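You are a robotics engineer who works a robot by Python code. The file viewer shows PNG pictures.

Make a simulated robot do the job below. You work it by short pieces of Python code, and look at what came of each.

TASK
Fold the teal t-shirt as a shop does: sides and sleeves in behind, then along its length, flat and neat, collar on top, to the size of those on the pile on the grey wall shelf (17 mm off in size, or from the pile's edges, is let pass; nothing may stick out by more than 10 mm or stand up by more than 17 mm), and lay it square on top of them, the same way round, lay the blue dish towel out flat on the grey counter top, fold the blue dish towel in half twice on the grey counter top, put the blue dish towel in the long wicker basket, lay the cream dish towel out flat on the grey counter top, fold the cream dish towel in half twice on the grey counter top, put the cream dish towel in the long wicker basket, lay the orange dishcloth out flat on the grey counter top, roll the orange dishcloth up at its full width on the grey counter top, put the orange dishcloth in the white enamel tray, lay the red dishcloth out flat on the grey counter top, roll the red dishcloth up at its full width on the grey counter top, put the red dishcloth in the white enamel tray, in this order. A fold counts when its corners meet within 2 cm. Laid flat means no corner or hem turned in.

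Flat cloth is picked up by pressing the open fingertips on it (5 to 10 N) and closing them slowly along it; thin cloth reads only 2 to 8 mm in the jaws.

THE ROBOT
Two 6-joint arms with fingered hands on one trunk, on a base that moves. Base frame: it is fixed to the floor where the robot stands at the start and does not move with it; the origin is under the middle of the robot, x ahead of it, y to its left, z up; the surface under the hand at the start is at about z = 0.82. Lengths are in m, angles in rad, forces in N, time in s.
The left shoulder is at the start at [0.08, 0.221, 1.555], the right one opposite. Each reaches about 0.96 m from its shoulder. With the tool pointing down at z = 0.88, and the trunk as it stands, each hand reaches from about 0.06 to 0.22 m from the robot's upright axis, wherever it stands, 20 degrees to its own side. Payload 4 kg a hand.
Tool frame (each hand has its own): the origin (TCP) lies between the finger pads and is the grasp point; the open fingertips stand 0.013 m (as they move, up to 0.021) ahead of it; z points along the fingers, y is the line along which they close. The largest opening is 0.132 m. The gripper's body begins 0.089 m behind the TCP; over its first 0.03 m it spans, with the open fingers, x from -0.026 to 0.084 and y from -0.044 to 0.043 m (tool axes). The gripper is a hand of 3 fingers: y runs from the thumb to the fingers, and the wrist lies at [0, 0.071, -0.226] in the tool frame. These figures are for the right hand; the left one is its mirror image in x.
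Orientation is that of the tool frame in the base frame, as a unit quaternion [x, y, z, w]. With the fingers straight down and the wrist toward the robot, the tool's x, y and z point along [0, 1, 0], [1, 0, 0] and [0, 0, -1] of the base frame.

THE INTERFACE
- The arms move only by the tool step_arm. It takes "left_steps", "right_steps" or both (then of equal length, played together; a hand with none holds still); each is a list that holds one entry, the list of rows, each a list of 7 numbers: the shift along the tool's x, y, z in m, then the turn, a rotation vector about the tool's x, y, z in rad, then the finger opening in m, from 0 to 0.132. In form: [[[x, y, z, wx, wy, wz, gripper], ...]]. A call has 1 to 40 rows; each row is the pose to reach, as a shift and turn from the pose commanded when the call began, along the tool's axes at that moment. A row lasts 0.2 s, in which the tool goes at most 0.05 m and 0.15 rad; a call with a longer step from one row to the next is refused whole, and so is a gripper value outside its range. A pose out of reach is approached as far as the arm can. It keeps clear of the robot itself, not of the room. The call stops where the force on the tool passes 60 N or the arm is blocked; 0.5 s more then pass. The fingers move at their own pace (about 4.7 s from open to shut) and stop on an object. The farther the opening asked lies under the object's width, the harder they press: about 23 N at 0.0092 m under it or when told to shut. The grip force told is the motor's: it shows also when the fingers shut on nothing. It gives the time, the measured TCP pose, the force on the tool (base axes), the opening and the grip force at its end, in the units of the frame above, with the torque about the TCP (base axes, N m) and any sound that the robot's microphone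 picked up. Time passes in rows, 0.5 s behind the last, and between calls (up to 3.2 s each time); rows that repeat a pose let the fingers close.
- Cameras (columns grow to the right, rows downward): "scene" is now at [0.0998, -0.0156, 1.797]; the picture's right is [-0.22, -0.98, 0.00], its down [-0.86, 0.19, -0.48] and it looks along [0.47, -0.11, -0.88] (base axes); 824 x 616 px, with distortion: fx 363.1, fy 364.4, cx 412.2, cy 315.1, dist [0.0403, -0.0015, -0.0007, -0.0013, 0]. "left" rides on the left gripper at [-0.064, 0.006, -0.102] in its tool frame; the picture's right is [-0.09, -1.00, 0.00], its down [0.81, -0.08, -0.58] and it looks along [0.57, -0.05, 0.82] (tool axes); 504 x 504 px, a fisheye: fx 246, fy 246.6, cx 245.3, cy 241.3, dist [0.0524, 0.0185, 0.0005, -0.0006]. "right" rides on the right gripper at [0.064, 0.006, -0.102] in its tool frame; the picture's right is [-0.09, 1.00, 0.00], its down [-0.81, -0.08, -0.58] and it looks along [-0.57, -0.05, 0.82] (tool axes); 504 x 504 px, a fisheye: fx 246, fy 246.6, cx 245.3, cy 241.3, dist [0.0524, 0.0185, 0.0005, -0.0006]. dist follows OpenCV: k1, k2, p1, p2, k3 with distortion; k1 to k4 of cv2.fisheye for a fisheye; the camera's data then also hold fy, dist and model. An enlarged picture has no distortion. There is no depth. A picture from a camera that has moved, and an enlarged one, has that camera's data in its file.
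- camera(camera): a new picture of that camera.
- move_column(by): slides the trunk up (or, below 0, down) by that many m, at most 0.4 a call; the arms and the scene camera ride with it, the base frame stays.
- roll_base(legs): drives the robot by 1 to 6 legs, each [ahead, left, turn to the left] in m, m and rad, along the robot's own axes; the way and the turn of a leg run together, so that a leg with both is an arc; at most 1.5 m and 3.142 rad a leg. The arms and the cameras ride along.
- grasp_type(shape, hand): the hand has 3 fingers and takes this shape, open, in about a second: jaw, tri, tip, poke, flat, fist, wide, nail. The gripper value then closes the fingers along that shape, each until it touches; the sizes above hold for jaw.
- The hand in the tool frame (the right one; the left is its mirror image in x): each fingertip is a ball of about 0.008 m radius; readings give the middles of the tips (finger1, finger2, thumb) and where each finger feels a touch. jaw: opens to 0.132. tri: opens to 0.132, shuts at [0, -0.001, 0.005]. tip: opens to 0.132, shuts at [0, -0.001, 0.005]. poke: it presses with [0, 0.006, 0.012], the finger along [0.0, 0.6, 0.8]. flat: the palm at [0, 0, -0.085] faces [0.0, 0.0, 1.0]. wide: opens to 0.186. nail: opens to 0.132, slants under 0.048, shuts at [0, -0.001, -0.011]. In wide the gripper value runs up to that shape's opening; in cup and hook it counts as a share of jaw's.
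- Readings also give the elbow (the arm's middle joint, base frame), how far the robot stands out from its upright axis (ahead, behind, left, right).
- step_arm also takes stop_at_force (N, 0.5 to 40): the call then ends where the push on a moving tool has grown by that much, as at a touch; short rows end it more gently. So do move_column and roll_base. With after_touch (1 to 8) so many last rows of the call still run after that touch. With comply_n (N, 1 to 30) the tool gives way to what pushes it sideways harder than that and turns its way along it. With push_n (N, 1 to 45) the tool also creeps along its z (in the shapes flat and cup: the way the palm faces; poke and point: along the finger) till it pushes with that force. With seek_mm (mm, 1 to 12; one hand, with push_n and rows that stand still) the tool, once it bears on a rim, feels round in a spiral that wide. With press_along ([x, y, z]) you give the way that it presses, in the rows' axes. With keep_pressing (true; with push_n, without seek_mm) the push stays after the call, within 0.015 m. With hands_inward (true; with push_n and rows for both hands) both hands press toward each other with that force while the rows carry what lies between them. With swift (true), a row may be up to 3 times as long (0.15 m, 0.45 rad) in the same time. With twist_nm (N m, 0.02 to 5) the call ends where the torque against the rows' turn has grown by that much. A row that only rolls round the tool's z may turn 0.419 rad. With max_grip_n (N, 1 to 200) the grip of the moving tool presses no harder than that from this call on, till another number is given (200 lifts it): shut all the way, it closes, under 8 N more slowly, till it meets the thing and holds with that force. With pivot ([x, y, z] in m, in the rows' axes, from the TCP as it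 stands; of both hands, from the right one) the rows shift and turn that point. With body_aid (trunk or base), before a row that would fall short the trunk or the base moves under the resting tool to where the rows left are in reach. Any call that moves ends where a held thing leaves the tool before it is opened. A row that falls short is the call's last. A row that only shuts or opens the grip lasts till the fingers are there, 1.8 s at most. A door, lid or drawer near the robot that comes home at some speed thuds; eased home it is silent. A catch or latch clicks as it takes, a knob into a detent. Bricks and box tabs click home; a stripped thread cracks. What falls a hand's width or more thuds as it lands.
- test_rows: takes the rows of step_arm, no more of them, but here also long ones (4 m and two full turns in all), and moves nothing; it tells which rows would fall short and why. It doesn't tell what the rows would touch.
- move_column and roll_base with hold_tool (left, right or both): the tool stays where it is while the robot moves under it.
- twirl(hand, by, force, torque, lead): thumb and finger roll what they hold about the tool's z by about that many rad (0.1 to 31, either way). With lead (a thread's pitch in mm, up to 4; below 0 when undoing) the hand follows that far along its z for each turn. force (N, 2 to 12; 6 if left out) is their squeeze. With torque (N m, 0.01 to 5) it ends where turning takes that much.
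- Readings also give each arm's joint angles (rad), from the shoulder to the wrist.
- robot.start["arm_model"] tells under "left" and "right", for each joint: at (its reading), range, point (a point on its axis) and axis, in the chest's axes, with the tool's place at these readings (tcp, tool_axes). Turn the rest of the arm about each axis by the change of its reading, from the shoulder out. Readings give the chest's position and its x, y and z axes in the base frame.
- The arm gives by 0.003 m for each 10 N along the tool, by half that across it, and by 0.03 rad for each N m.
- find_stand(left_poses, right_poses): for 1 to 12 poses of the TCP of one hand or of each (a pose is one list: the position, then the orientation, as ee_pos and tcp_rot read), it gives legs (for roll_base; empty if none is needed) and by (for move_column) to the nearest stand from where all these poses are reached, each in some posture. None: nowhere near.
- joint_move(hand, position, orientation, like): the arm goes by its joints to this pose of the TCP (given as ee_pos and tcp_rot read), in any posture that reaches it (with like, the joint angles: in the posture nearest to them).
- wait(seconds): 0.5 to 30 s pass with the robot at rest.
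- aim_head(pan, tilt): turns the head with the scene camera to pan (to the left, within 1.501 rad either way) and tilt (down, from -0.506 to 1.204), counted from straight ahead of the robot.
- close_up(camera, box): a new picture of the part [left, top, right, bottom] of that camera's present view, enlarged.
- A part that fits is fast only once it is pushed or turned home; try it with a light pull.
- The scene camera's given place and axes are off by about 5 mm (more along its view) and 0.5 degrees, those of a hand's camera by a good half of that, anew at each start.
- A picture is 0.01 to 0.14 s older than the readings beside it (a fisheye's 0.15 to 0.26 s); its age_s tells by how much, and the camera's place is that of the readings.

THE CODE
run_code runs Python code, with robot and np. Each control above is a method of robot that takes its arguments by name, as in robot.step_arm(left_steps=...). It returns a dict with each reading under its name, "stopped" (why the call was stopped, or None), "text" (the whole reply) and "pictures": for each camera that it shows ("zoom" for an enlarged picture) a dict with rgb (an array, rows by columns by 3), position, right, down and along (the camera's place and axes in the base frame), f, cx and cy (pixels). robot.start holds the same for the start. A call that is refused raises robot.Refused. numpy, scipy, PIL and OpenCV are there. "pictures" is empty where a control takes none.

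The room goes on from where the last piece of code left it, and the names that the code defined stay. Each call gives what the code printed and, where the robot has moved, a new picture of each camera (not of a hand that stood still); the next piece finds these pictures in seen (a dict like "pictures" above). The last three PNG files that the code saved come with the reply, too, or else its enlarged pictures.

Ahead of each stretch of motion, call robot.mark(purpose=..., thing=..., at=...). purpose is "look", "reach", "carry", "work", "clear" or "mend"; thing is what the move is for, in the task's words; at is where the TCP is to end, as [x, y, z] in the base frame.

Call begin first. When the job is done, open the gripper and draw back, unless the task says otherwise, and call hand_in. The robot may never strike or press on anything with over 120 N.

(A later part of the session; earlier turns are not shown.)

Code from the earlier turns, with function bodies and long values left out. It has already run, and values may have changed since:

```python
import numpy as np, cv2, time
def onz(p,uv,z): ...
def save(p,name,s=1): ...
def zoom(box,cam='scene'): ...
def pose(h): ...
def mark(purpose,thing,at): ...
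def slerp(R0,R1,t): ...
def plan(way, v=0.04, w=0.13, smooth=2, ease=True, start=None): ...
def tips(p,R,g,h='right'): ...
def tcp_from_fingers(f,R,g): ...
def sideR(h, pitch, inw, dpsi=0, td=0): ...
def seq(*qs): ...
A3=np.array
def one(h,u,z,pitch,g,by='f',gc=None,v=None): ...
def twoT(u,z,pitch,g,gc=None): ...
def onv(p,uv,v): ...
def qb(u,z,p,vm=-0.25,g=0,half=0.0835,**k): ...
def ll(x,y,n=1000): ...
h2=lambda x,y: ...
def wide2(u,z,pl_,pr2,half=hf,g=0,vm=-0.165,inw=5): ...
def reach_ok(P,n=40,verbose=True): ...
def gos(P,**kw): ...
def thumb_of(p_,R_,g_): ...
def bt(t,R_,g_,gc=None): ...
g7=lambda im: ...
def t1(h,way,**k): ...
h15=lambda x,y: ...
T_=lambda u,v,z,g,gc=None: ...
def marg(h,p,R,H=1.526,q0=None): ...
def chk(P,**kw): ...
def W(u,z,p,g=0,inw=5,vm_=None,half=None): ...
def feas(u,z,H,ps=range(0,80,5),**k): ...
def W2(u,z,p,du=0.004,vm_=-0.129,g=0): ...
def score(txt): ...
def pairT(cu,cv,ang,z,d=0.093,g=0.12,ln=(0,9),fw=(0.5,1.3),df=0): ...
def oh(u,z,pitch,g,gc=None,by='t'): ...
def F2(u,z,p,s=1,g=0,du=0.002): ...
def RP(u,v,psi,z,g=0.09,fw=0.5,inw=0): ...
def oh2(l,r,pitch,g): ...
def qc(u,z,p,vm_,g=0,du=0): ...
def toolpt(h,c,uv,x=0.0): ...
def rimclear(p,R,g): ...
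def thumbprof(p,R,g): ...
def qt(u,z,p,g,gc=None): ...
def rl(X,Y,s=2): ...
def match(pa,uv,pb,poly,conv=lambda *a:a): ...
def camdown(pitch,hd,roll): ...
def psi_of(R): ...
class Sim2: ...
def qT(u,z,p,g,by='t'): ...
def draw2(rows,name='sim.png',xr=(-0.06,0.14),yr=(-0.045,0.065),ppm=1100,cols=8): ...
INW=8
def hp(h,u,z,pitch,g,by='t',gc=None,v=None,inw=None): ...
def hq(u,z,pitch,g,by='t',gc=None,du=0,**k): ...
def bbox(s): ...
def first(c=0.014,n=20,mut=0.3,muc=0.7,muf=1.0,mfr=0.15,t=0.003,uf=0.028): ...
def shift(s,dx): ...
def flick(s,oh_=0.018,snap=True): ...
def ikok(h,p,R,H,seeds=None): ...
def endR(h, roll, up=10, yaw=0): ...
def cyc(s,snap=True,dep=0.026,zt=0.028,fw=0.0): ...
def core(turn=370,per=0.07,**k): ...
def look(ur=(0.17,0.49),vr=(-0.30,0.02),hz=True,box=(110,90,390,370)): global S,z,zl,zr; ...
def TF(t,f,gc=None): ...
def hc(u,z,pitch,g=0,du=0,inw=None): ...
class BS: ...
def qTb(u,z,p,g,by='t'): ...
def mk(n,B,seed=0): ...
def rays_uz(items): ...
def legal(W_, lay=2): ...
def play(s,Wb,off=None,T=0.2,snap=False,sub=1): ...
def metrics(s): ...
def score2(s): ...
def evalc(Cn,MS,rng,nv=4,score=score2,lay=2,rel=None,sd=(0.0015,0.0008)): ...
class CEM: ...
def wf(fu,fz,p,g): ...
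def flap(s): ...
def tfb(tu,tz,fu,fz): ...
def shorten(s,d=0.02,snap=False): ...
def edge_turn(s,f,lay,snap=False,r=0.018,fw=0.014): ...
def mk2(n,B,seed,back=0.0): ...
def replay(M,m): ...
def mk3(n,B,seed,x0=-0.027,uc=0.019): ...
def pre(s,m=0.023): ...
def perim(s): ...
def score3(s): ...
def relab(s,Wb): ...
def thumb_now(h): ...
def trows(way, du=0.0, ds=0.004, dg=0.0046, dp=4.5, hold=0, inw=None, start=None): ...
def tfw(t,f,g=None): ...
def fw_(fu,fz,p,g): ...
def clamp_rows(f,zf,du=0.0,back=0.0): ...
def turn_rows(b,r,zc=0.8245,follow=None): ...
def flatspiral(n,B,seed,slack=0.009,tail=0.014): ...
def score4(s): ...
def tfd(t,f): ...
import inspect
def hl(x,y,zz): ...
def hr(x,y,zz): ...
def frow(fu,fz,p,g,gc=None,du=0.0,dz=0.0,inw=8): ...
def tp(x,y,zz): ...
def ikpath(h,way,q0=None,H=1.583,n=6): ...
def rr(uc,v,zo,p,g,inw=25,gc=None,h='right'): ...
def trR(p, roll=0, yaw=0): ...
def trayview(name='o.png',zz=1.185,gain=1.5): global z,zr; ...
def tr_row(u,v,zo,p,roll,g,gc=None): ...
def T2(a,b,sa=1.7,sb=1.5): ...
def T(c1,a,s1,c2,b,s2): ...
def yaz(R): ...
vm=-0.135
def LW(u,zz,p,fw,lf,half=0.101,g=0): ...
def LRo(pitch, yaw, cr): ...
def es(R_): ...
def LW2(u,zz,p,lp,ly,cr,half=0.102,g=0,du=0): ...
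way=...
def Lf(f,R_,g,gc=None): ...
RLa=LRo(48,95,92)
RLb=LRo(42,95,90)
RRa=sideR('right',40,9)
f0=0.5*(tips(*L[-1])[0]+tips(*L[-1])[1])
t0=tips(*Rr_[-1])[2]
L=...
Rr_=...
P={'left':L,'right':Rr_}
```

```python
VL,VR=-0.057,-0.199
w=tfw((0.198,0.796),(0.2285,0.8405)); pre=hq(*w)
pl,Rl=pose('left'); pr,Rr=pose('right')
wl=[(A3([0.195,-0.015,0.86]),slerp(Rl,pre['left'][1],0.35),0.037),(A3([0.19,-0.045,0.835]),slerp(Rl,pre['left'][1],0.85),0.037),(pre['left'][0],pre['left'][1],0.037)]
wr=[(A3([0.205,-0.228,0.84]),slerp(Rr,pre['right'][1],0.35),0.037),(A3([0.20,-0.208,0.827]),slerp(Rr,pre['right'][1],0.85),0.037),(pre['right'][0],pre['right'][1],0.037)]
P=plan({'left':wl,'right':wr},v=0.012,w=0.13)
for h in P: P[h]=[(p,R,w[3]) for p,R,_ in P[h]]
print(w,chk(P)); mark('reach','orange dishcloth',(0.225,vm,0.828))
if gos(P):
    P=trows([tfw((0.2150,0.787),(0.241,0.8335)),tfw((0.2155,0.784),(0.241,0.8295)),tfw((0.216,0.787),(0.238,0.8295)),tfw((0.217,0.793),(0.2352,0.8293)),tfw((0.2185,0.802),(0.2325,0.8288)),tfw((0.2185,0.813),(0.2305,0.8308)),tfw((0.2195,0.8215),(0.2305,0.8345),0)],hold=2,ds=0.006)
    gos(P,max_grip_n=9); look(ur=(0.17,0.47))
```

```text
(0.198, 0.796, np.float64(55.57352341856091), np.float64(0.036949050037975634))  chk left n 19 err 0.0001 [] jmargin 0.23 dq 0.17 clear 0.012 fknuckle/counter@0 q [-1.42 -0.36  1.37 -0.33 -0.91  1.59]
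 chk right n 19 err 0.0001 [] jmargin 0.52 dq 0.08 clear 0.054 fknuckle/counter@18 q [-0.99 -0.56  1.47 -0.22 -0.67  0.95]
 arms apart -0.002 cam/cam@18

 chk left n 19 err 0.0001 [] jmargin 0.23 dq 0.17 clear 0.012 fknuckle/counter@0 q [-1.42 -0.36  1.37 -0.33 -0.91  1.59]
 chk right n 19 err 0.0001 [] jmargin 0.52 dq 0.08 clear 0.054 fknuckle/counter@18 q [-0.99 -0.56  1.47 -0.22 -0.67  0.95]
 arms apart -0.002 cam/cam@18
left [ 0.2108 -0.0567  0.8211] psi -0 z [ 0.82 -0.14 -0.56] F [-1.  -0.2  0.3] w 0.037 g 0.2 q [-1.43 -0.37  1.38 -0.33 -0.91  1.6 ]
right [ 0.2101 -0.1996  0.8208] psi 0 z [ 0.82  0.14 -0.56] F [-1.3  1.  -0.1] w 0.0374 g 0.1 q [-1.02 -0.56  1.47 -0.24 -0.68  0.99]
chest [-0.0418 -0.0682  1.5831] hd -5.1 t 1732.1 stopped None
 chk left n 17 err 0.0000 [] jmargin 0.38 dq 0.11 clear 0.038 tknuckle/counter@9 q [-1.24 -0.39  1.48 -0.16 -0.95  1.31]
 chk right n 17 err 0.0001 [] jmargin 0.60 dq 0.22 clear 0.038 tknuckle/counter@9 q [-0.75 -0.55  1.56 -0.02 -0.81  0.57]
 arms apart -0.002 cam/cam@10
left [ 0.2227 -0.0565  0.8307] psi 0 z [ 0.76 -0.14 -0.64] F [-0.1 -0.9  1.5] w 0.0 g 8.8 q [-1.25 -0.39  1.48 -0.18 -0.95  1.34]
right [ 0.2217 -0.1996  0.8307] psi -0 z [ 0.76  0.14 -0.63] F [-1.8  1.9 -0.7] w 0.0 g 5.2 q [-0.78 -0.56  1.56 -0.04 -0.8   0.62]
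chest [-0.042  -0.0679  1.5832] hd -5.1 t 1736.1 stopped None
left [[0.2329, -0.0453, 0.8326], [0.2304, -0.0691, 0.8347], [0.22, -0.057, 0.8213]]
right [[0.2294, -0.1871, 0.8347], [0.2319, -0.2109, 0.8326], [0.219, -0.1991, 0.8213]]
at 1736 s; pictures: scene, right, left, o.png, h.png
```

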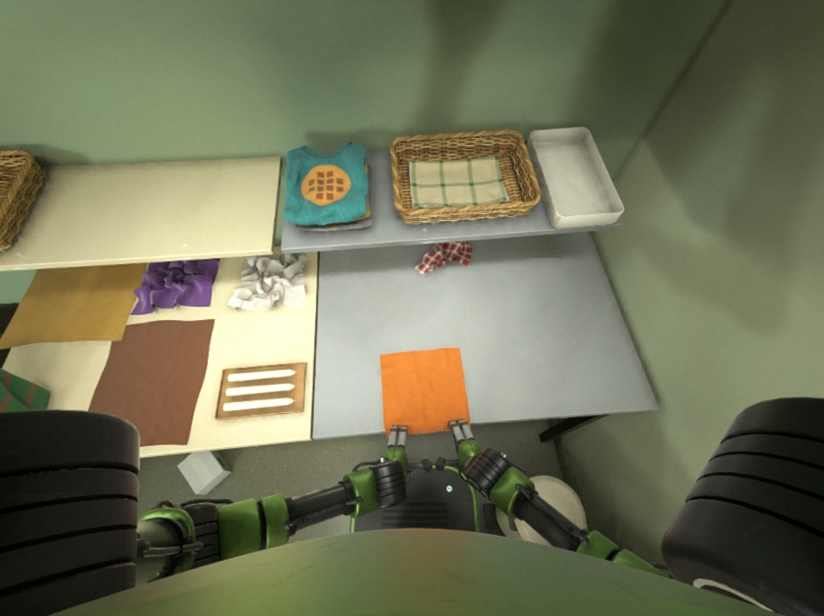

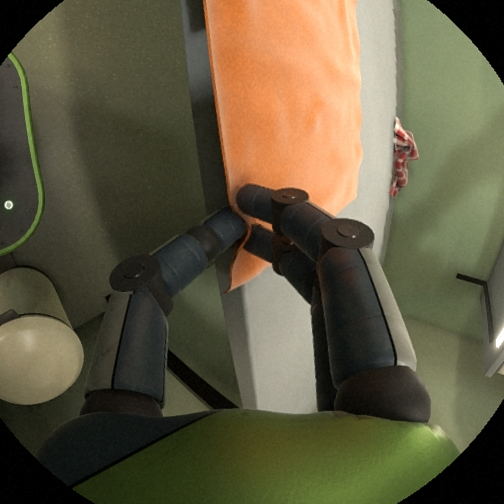

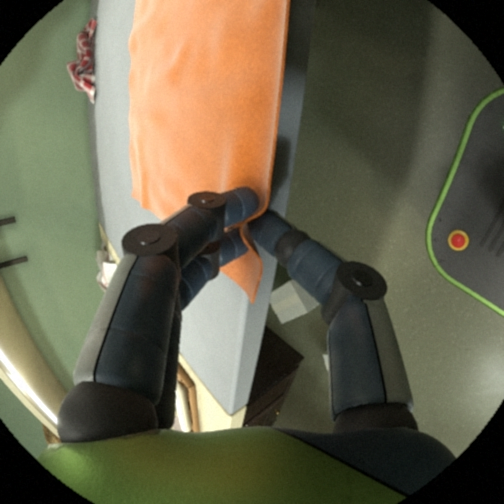

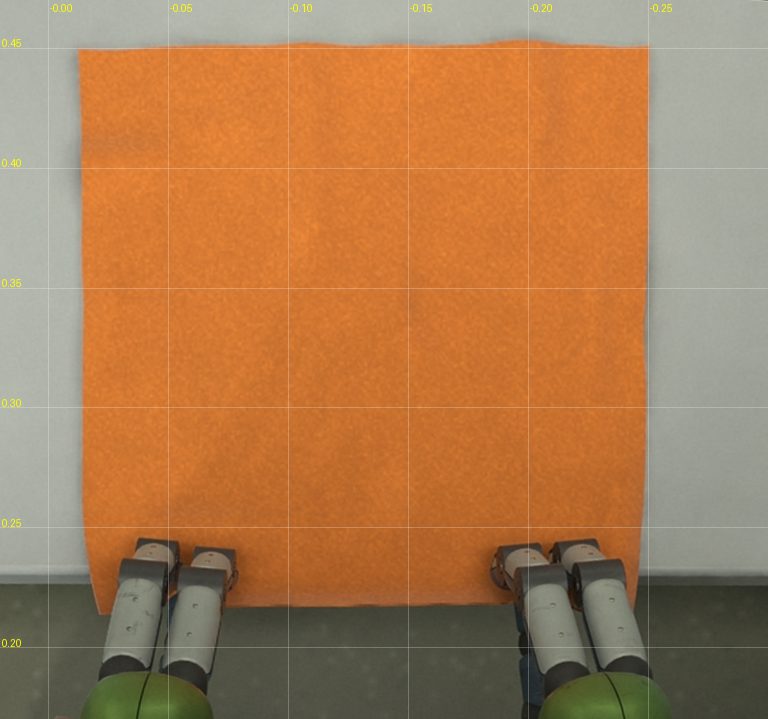

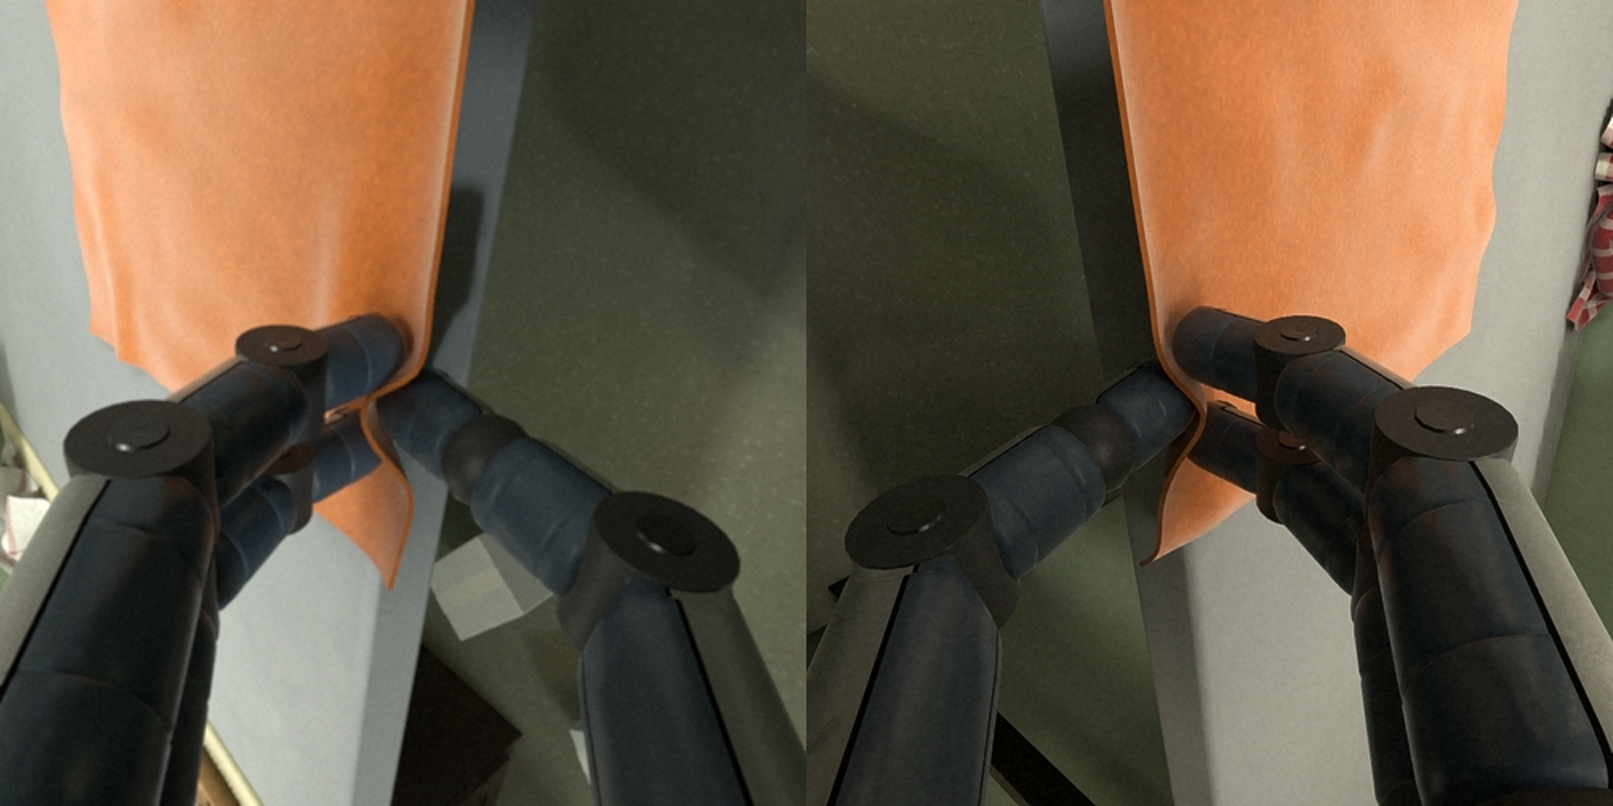

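```python
def tuck_rows(e):
    way=[(0.2215,0.832,39,0),(0.229+0.15*(e-0.2555),0.841+0.2*(e-0.2555),24,0),(0.243+0.5*(e-0.2555),0.843+0.35*(e-0.2555),9,0),(e,0.8368,1,0)]
    n=len(trows(way,ds=0.005,dp=5.5)['left'])
    P=trows(way+[(e+0.0005,0.8362,1,0.014),(e+0.002,0.8328,1.5,0.026)],ds=0.005,dp=5.5,dg=0.0055)
    return {h:P[h][:n]+[(P[h][n-1][0],P[h][n-1][1],0.014)]+[x for x in P[h][n:] if x[2]>0.0135] for h in P}
P=tuck_rows(0.2635); print(len(P['left']),[round(x[2],4) for x in P['left']])
mark('work','orange dishcloth',P['right'][-1][0])
gos(P,max_grip_n=9); look(ur=(0.19,0.47))
```

```text
19 [np.float64(0.0), np.float64(0.0), np.float64(0.0), np.float64(0.0), np.float64(0.0), np.float64(0.0), np.float64(0.0), np.float64(0.0), np.float64(0.0), np.float64(0.0), np.float64(0.0), np.float64(0.0), np.float64(0.0), np.float64(0.0), 0.014, np.float64(0.014), np.float64(0.018), np.float64(0.022), np.float64(0.026)]
 chk left n 19 err 0.0000 [] jmargin 0.21 dq 0.14 clear 0.032 tknuckle/counter@18 q [-0.43 -0.02  1.26  0.43 -1.79  0.44]
 chk right n 19 err 0.0001 [] jmargin 0.10 dq 0.14 clear 0.032 tknuckle/counter@18 q [-0.28 -0.02  1.26  0.23 -1.89  0.13]
 arms apart -0.002 cam/cam@0
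left [ 0.287  -0.0559  0.8372] psi 0 z [ 0.02 -0.14 -0.99] F [-0.6 -1.3 -0.3] w 0.0269 g 0.1 q [-0.43 -0.03  1.28  0.43 -1.79  0.44]
right [ 0.2884 -0.1993  0.8368] psi 0 z [ 0.02  0.14 -0.99] F [1.2 1.2 0.5] w 0.027 g 0.0 q [-0.28 -0.02  1.27  0.24 -1.9   0.13]
chest [-0.0399 -0.068   1.5831] hd -5.1 t 1741.8 stopped None
left [[0.3081, -0.0446, 0.831], [0.3081, -0.0684, 0.8345], [0.2651, -0.0565, 0.8327]]
right [[0.3095, -0.1867, 0.834], [0.3096, -0.2105, 0.8306], [0.2665, -0.1988, 0.8324]]
at 1742 s; pictures: scene, right, left, o.png, h.png
```

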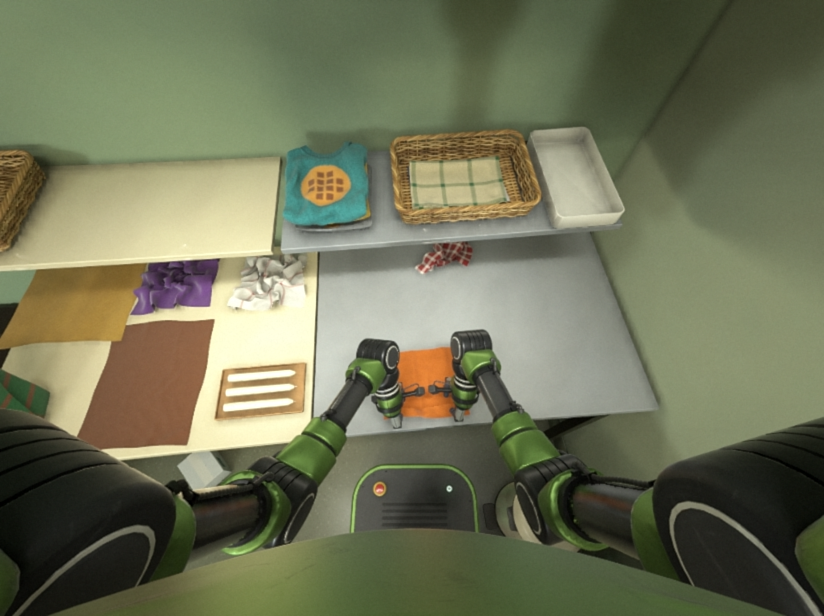

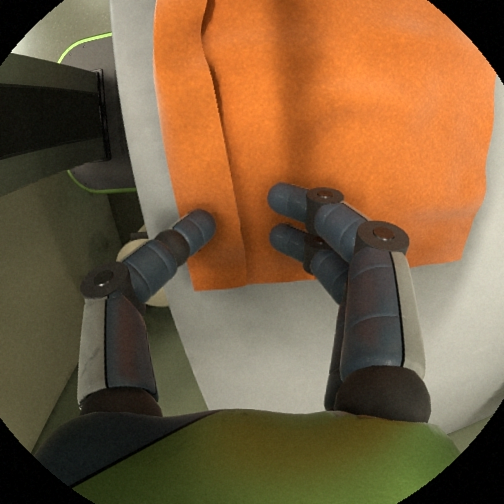

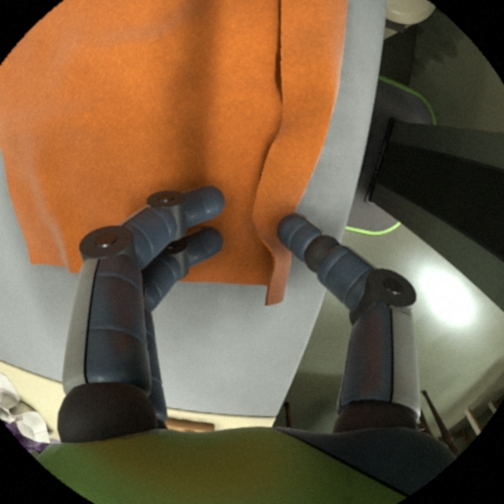

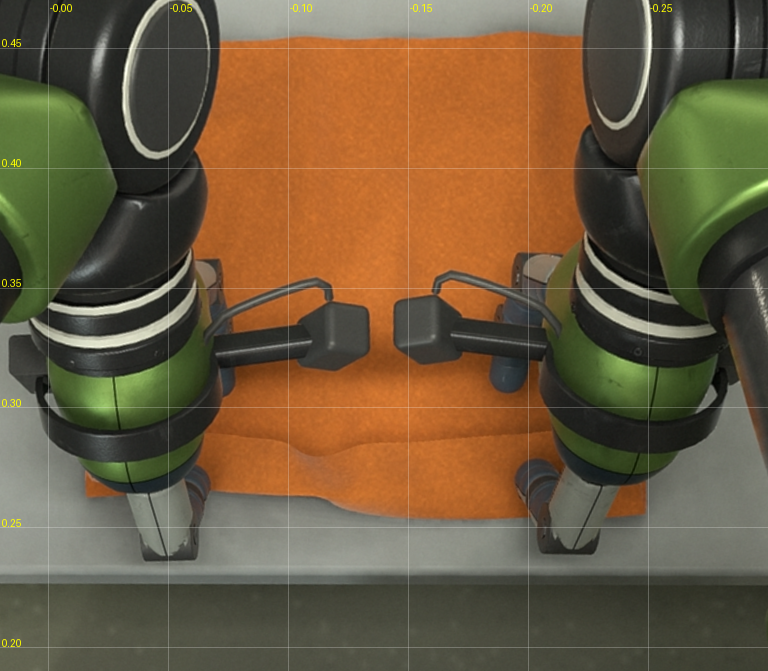

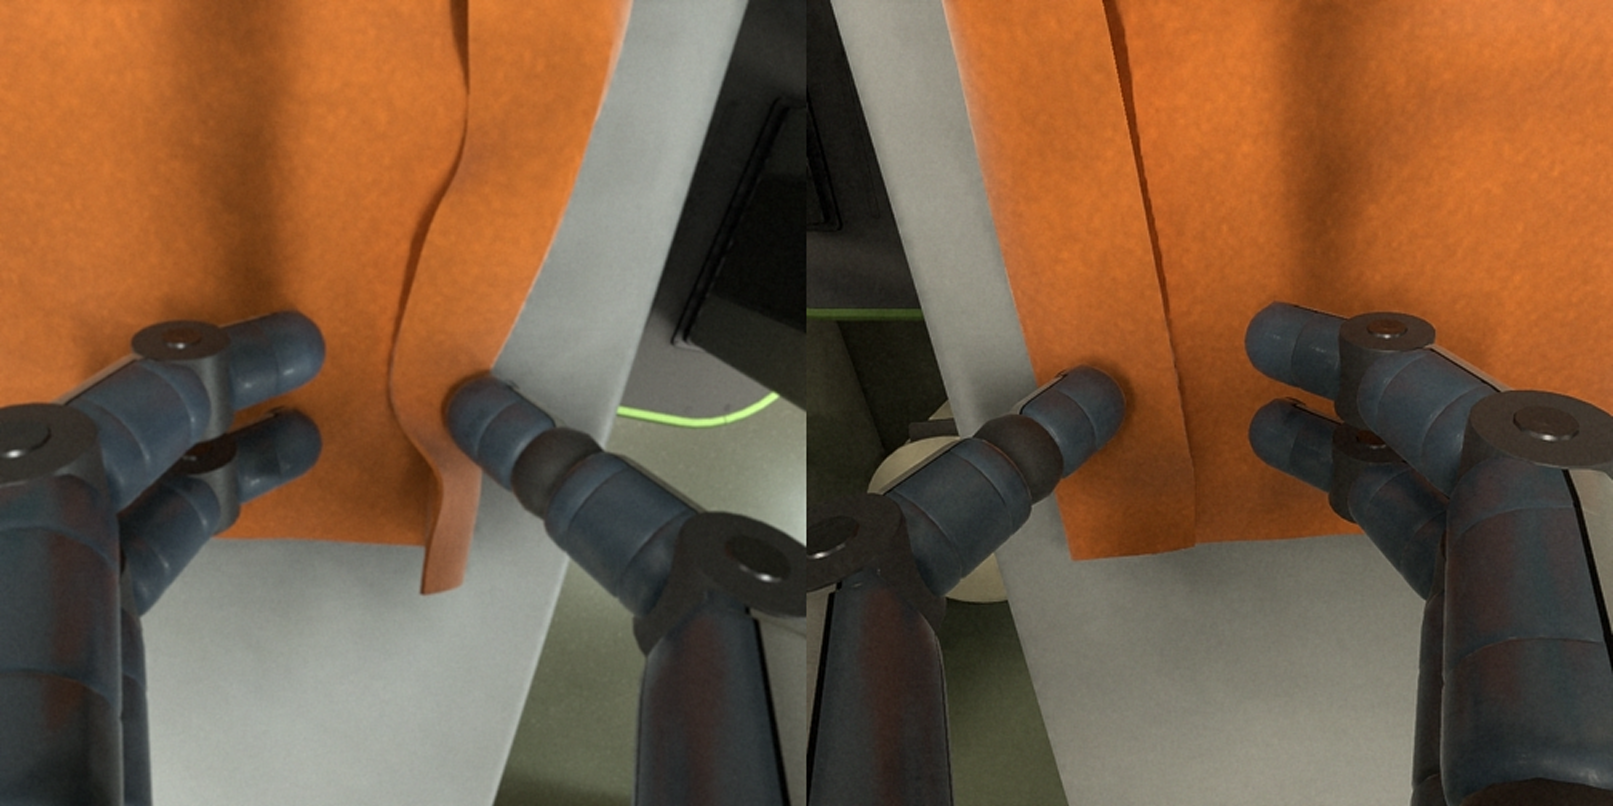

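```python
zl=zoom([220,130,360,320],'left'); save(zl['rgb'],'l.png',1.8)
z=zoom([378,392,432,430],'scene'); save(z['rgb'],'s.png',1.4)
zr=zoom([120,0,260,110],'right'); save(zr['rgb'],'r.png',1.8)
```

```text
at 1742 s; pictures: l.png, s.png, r.png
```

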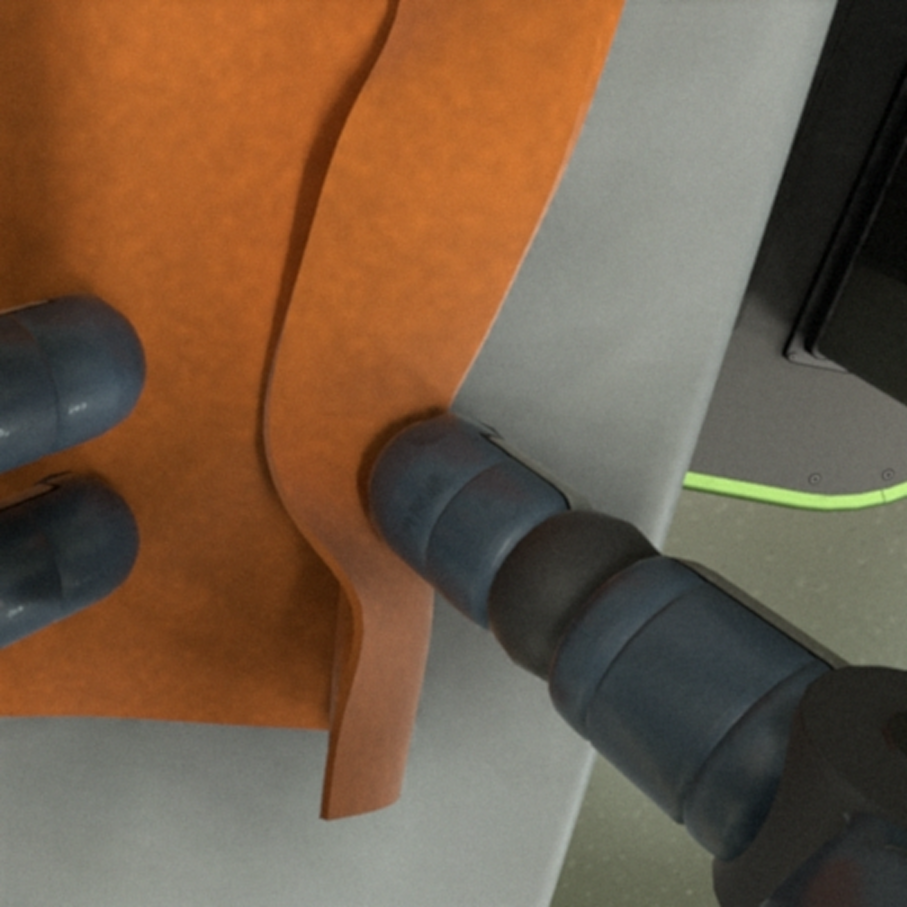

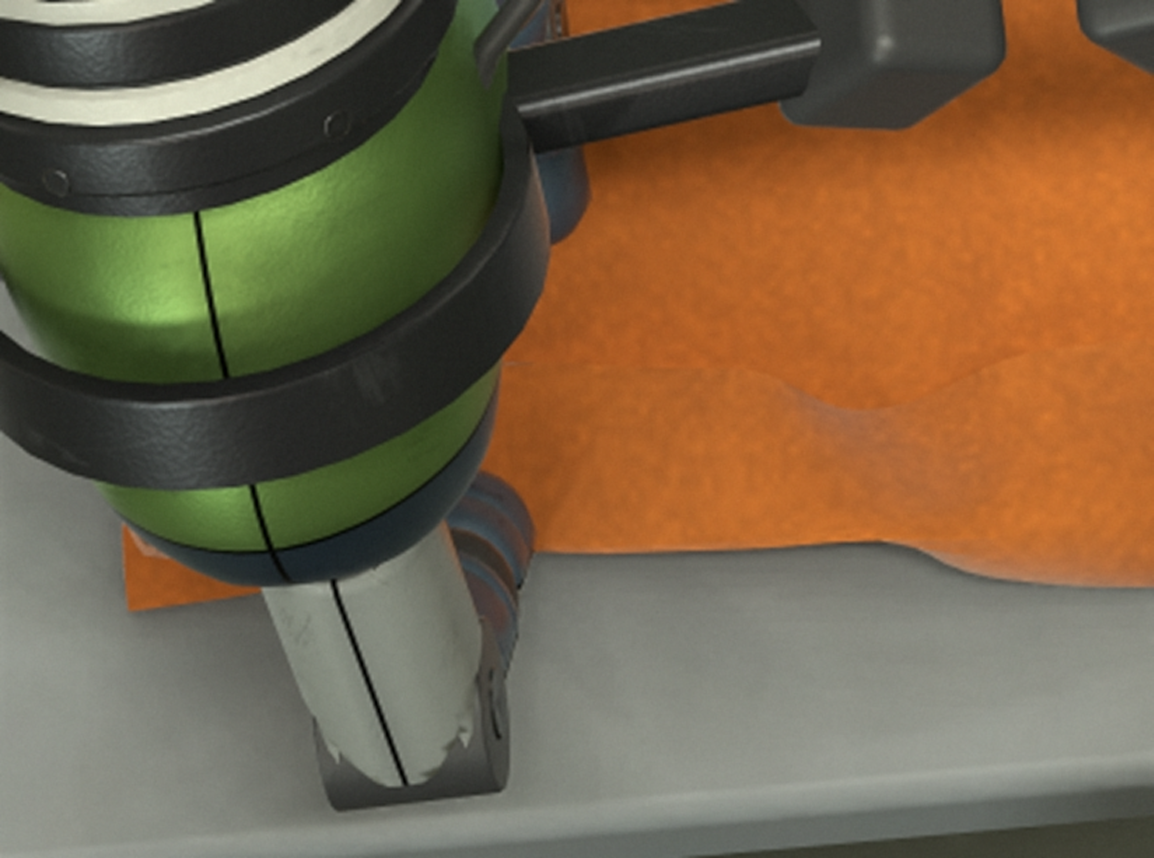

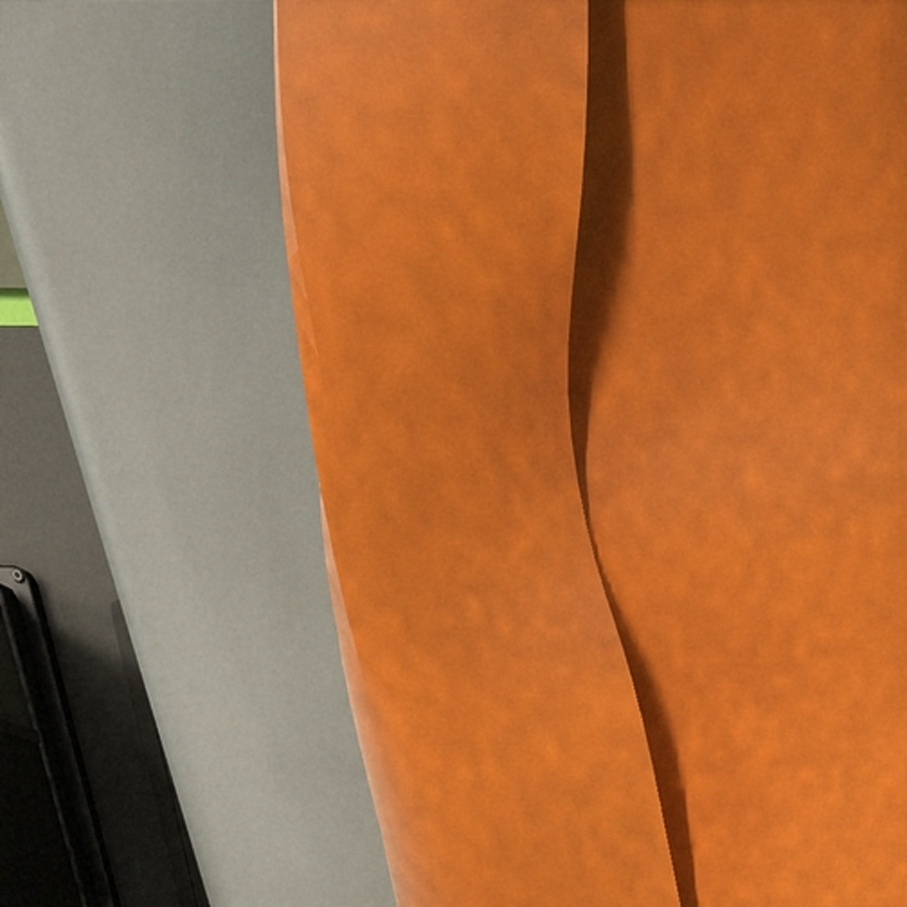

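```python
b=onz(zl,(328/1.8,728/1.8),0.822); print('base edge',np.round(b,4))
for uv in ((323,818),(360,812),(400,797)):
    print(uv,[np.round(onv(zl,(uv[0]/1.8,uv[1]/1.8),b[1]+dv),4).tolist() for dv in (0,-0.003)])
print('scene rear corner',np.round(onz(z,(128/1.4,610/1.4),0.83),4))
for uv in ((268,420),(330,160),(455,400),(545,215)):
    print(uv,[np.round(onz(zl,(uv[0]/1.8,uv[1]/1.8),zz),4).tolist() for zz in (0.825,0.835)])
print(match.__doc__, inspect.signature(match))
T(zl,(375,65),1.8,zr,(570,370),1.8)
```

```text
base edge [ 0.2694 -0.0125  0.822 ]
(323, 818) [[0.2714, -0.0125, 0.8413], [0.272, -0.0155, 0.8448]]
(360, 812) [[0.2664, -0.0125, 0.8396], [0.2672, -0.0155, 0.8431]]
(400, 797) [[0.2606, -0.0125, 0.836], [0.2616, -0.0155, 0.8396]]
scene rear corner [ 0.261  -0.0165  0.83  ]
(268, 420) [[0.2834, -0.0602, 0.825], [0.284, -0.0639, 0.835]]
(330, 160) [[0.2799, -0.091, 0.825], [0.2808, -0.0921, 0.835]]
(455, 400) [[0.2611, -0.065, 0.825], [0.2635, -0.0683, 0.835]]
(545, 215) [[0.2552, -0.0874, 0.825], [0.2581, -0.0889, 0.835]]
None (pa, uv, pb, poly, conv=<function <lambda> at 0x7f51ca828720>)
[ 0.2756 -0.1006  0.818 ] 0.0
at 1742 s; pictures: none, as the robot has not moved
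```

```python
rows=[hp('left',u,zz,p,0.026,v=v) for u,zz,p,v in ((0.269,0.8322,3,-0.056),(0.274,0.8322,4,-0.055),(0.279,0.8325,5,-0.054),(0.284,0.8335,5,-0.053),(0.288,0.837,4,-0.053),(0.289,0.843,3,-0.053),(0.286,0.850,2,-0.054),(0.280,0.855,2,-0.055))]
mark('mend','orange dishcloth',rows[-1][0])
gos({'left':rows}); look(ur=(0.19,0.47))
```

```text
chk left n 8 err 0.0001 [] jmargin 0.15 dq 0.04 clear 0.029 tknuckle/counter@2 q [-0.41 -0.02  1.34  0.42 -1.85  0.45]
 arms apart -0.002 cam/cam@0
left [ 0.302  -0.0548  0.8598] psi 0 z [ 0.03 -0.13 -0.99] F [-0.3 -1.5 -0.1] w 0.0269 g 0.0 q [-0.42 -0.03  1.35  0.42 -1.86  0.46]
right [ 0.2881 -0.1993  0.8368] psi 0 z [ 0.02  0.14 -0.99] F [0.8 1.2 0.3] w 0.027 g 0.1 q [-0.28 -0.02  1.27  0.24 -1.9   0.13]
chest [-0.0402 -0.0679  1.5831] hd -5.1 t 1744.0 stopped None
left [[0.3232, -0.0436, 0.854], [0.3231, -0.0673, 0.8572], [0.2801, -0.0553, 0.8551]]
right [[0.3091, -0.1867, 0.834], [0.3093, -0.2105, 0.8306], [0.2662, -0.1988, 0.8324]]
at 1744 s; pictures: scene, left, o.png, h.png
```

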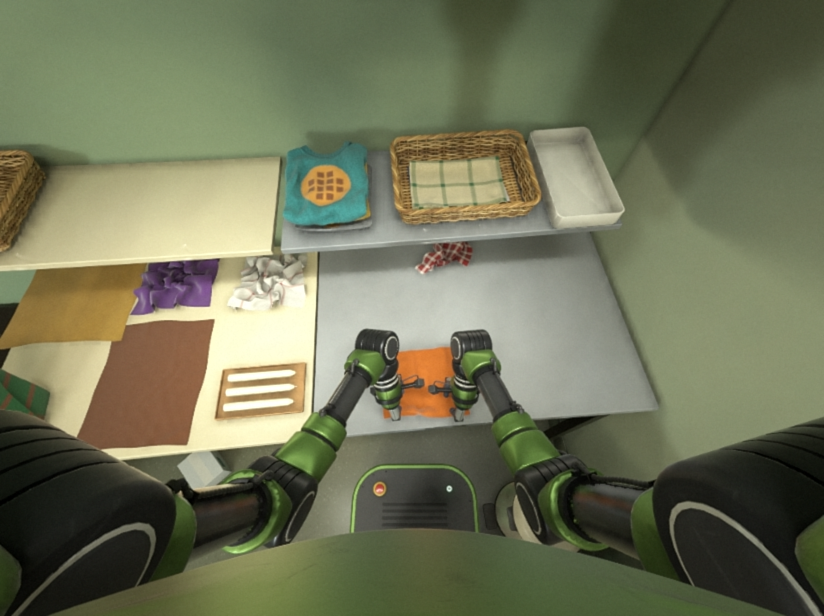

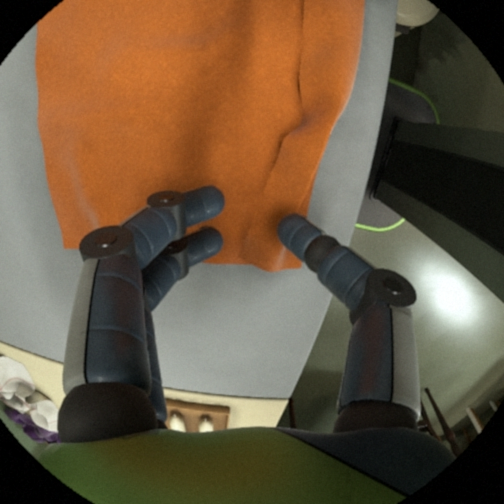

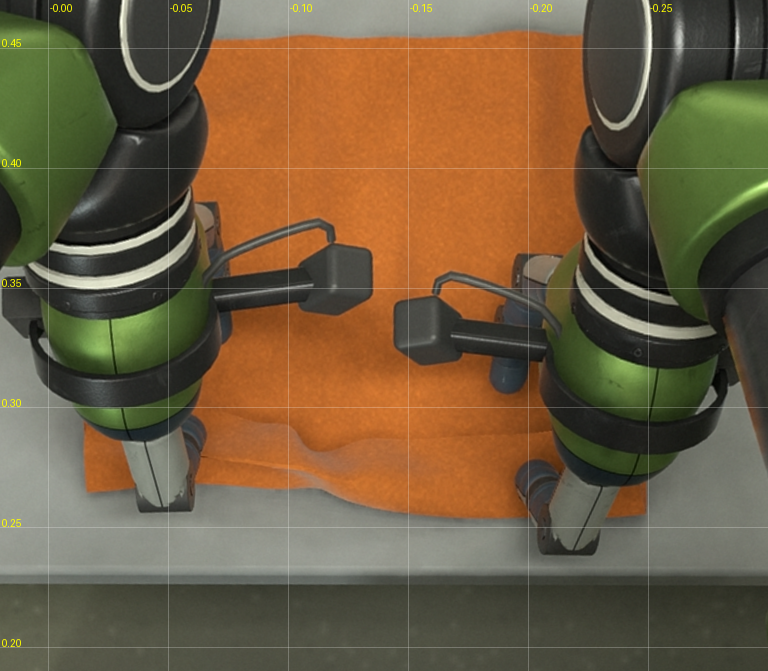

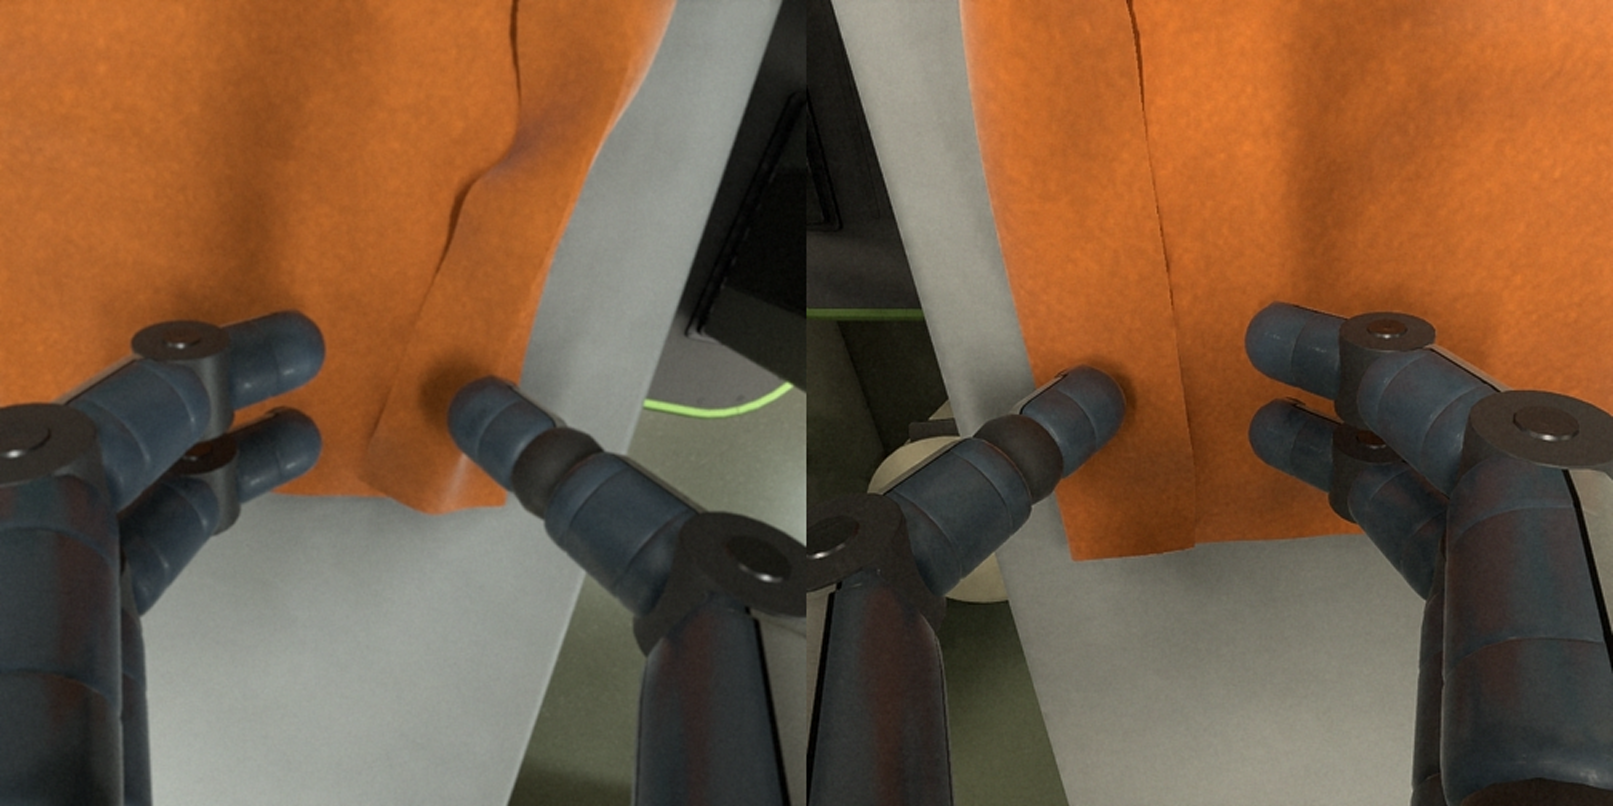

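```python
def trows(way,du=0.0,ds=0.004,dg=0.0046,dp=4.5,hold=0,inw=None,start=None):
    inw=INW if inw is None else inw; st={h:thumb_now(h) for h in ('left','right')}
    w0=(st['left'][0]+st['right'][0])/2; du0=(st['left'][0][0]-st['right'][0][0])/2; dz0=(st['left'][0][1]-st['right'][0][1])/2
    P={'left':[],'right':[]}; gq=w0[3]; prev=w0; first=True
    dus=np.broadcast_to(du,len(way))
    for w,du1 in zip(way,dus):
        w=A3(w); d=w-prev; n=int(np.ceil(max(np.hypot(d[0],d[1])/ds,abs(d[3])/dg,abs(d[2])/dp,1)-1e-6))
        for i in range(1,n+1):
            a=i/n; x=prev+d*a
            if abs(x[3]-gq)>=0.003 or (x[3]==0 and gq>0): gq=x[3]
            for h,sg in (('left',1),('right',-1)):
                v=VL if h=='left' else VR; iw=inw; dz=0
                if first: v=st[h][1]+(v-st[h][1])*a; iw=st[h][2]+(inw-st[h][2])*a; dz=sg*dz0*(1-a)
                P[h].append(hp(h,x[0]+sg*(du0+(du1-du0)*a),x[1]+dz,x[2],x[3],'t',gq,v=v,inw=iw))
        prev=w; du0=du1; first=False
    return {h:P[h]+[P[h][-1]]*hold for h in P}
def clamp_rows(f,zf,du=0.0,back=0.0,first=None):
    t0=(thumb_now('left')[0]+thumb_now('right')[0])/2; gl=max((f-0.2155)/np.cos(np.radians(36))-0.017,0.04)
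    w1=first or (t0[0]-0.006,max(t0[1]+0.003,zf+0.013),2,t0[3]+0.004)
    way=[w1,fw_(f+0.004,zf+0.017,3,gl-0.008),fw_(f,zf+0.014,18,gl),fw_(f,zf+0.006,34,gl),fw_(f,zf,36,gl),
         tfw((0.2100,0.783),(0.5*f+0.1205,zf)),tfw((0.2135,0.788),(0.241-back,zf)),tfw((0.2165,0.793),(0.2355-back,zf-0.0002)),tfw((0.2180,0.802),(0.2320-back,zf-0.0008)),tfw((0.2183,0.812),(0.2300-back,zf+0.001)),(0.2195-back/2,0.8212,49.5,0)]
    return trows(way,du=[du]*5+[du/2]+[0]*5,hold=2,ds=0.008,dg=0.0055,dp=6)
P=clamp_rows(0.284,0.830,du=0.002,first=(0.265,0.853,2,0.031)); print(len(P['left']))
mark('work','orange dishcloth',P['right'][-1][0])
gos(P,max_grip_n=9); look(ur=(0.17,0.45))
```

```text
36
 chk left n 36 err 0.0001 [] jmargin 0.16 dq 0.16 clear 0.032 tknuckle/counter@18 q [-1.24 -0.39  1.48 -0.16 -0.95  1.31]
 chk right n 36 err 0.0001 [] jmargin 0.06 dq 0.25 clear 0.036 tknuckle/counter@18 q [-0.75 -0.55  1.56 -0.02 -0.81  0.57]
 arms apart -0.002 cam/cam@30
left [ 0.2217 -0.0566  0.8307] psi 0 z [ 0.75 -0.14 -0.64] F [-0.3 -0.7  0.7] w 0.0062 g 8.5 q [-1.25 -0.4   1.48 -0.16 -0.95  1.33]
right [ 0.2224 -0.1995  0.8307] psi 0 z [ 0.76  0.14 -0.64] F [-0.6  1.9 -0.8] w 0.007 g 9.1 q [-0.77 -0.56  1.56 -0.03 -0.81  0.6 ]
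chest [-0.0418 -0.0682  1.5831] hd -5.1 t 1751.5 stopped None
left [[0.232, -0.0454, 0.8325], [0.2294, -0.0692, 0.8347], [0.2189, -0.0572, 0.8213]]
right [[0.2301, -0.187, 0.8347], [0.2326, -0.2107, 0.8325], [0.2196, -0.199, 0.8213]]
at 1752 s; pictures: scene, right, left, o.png, h.png
```

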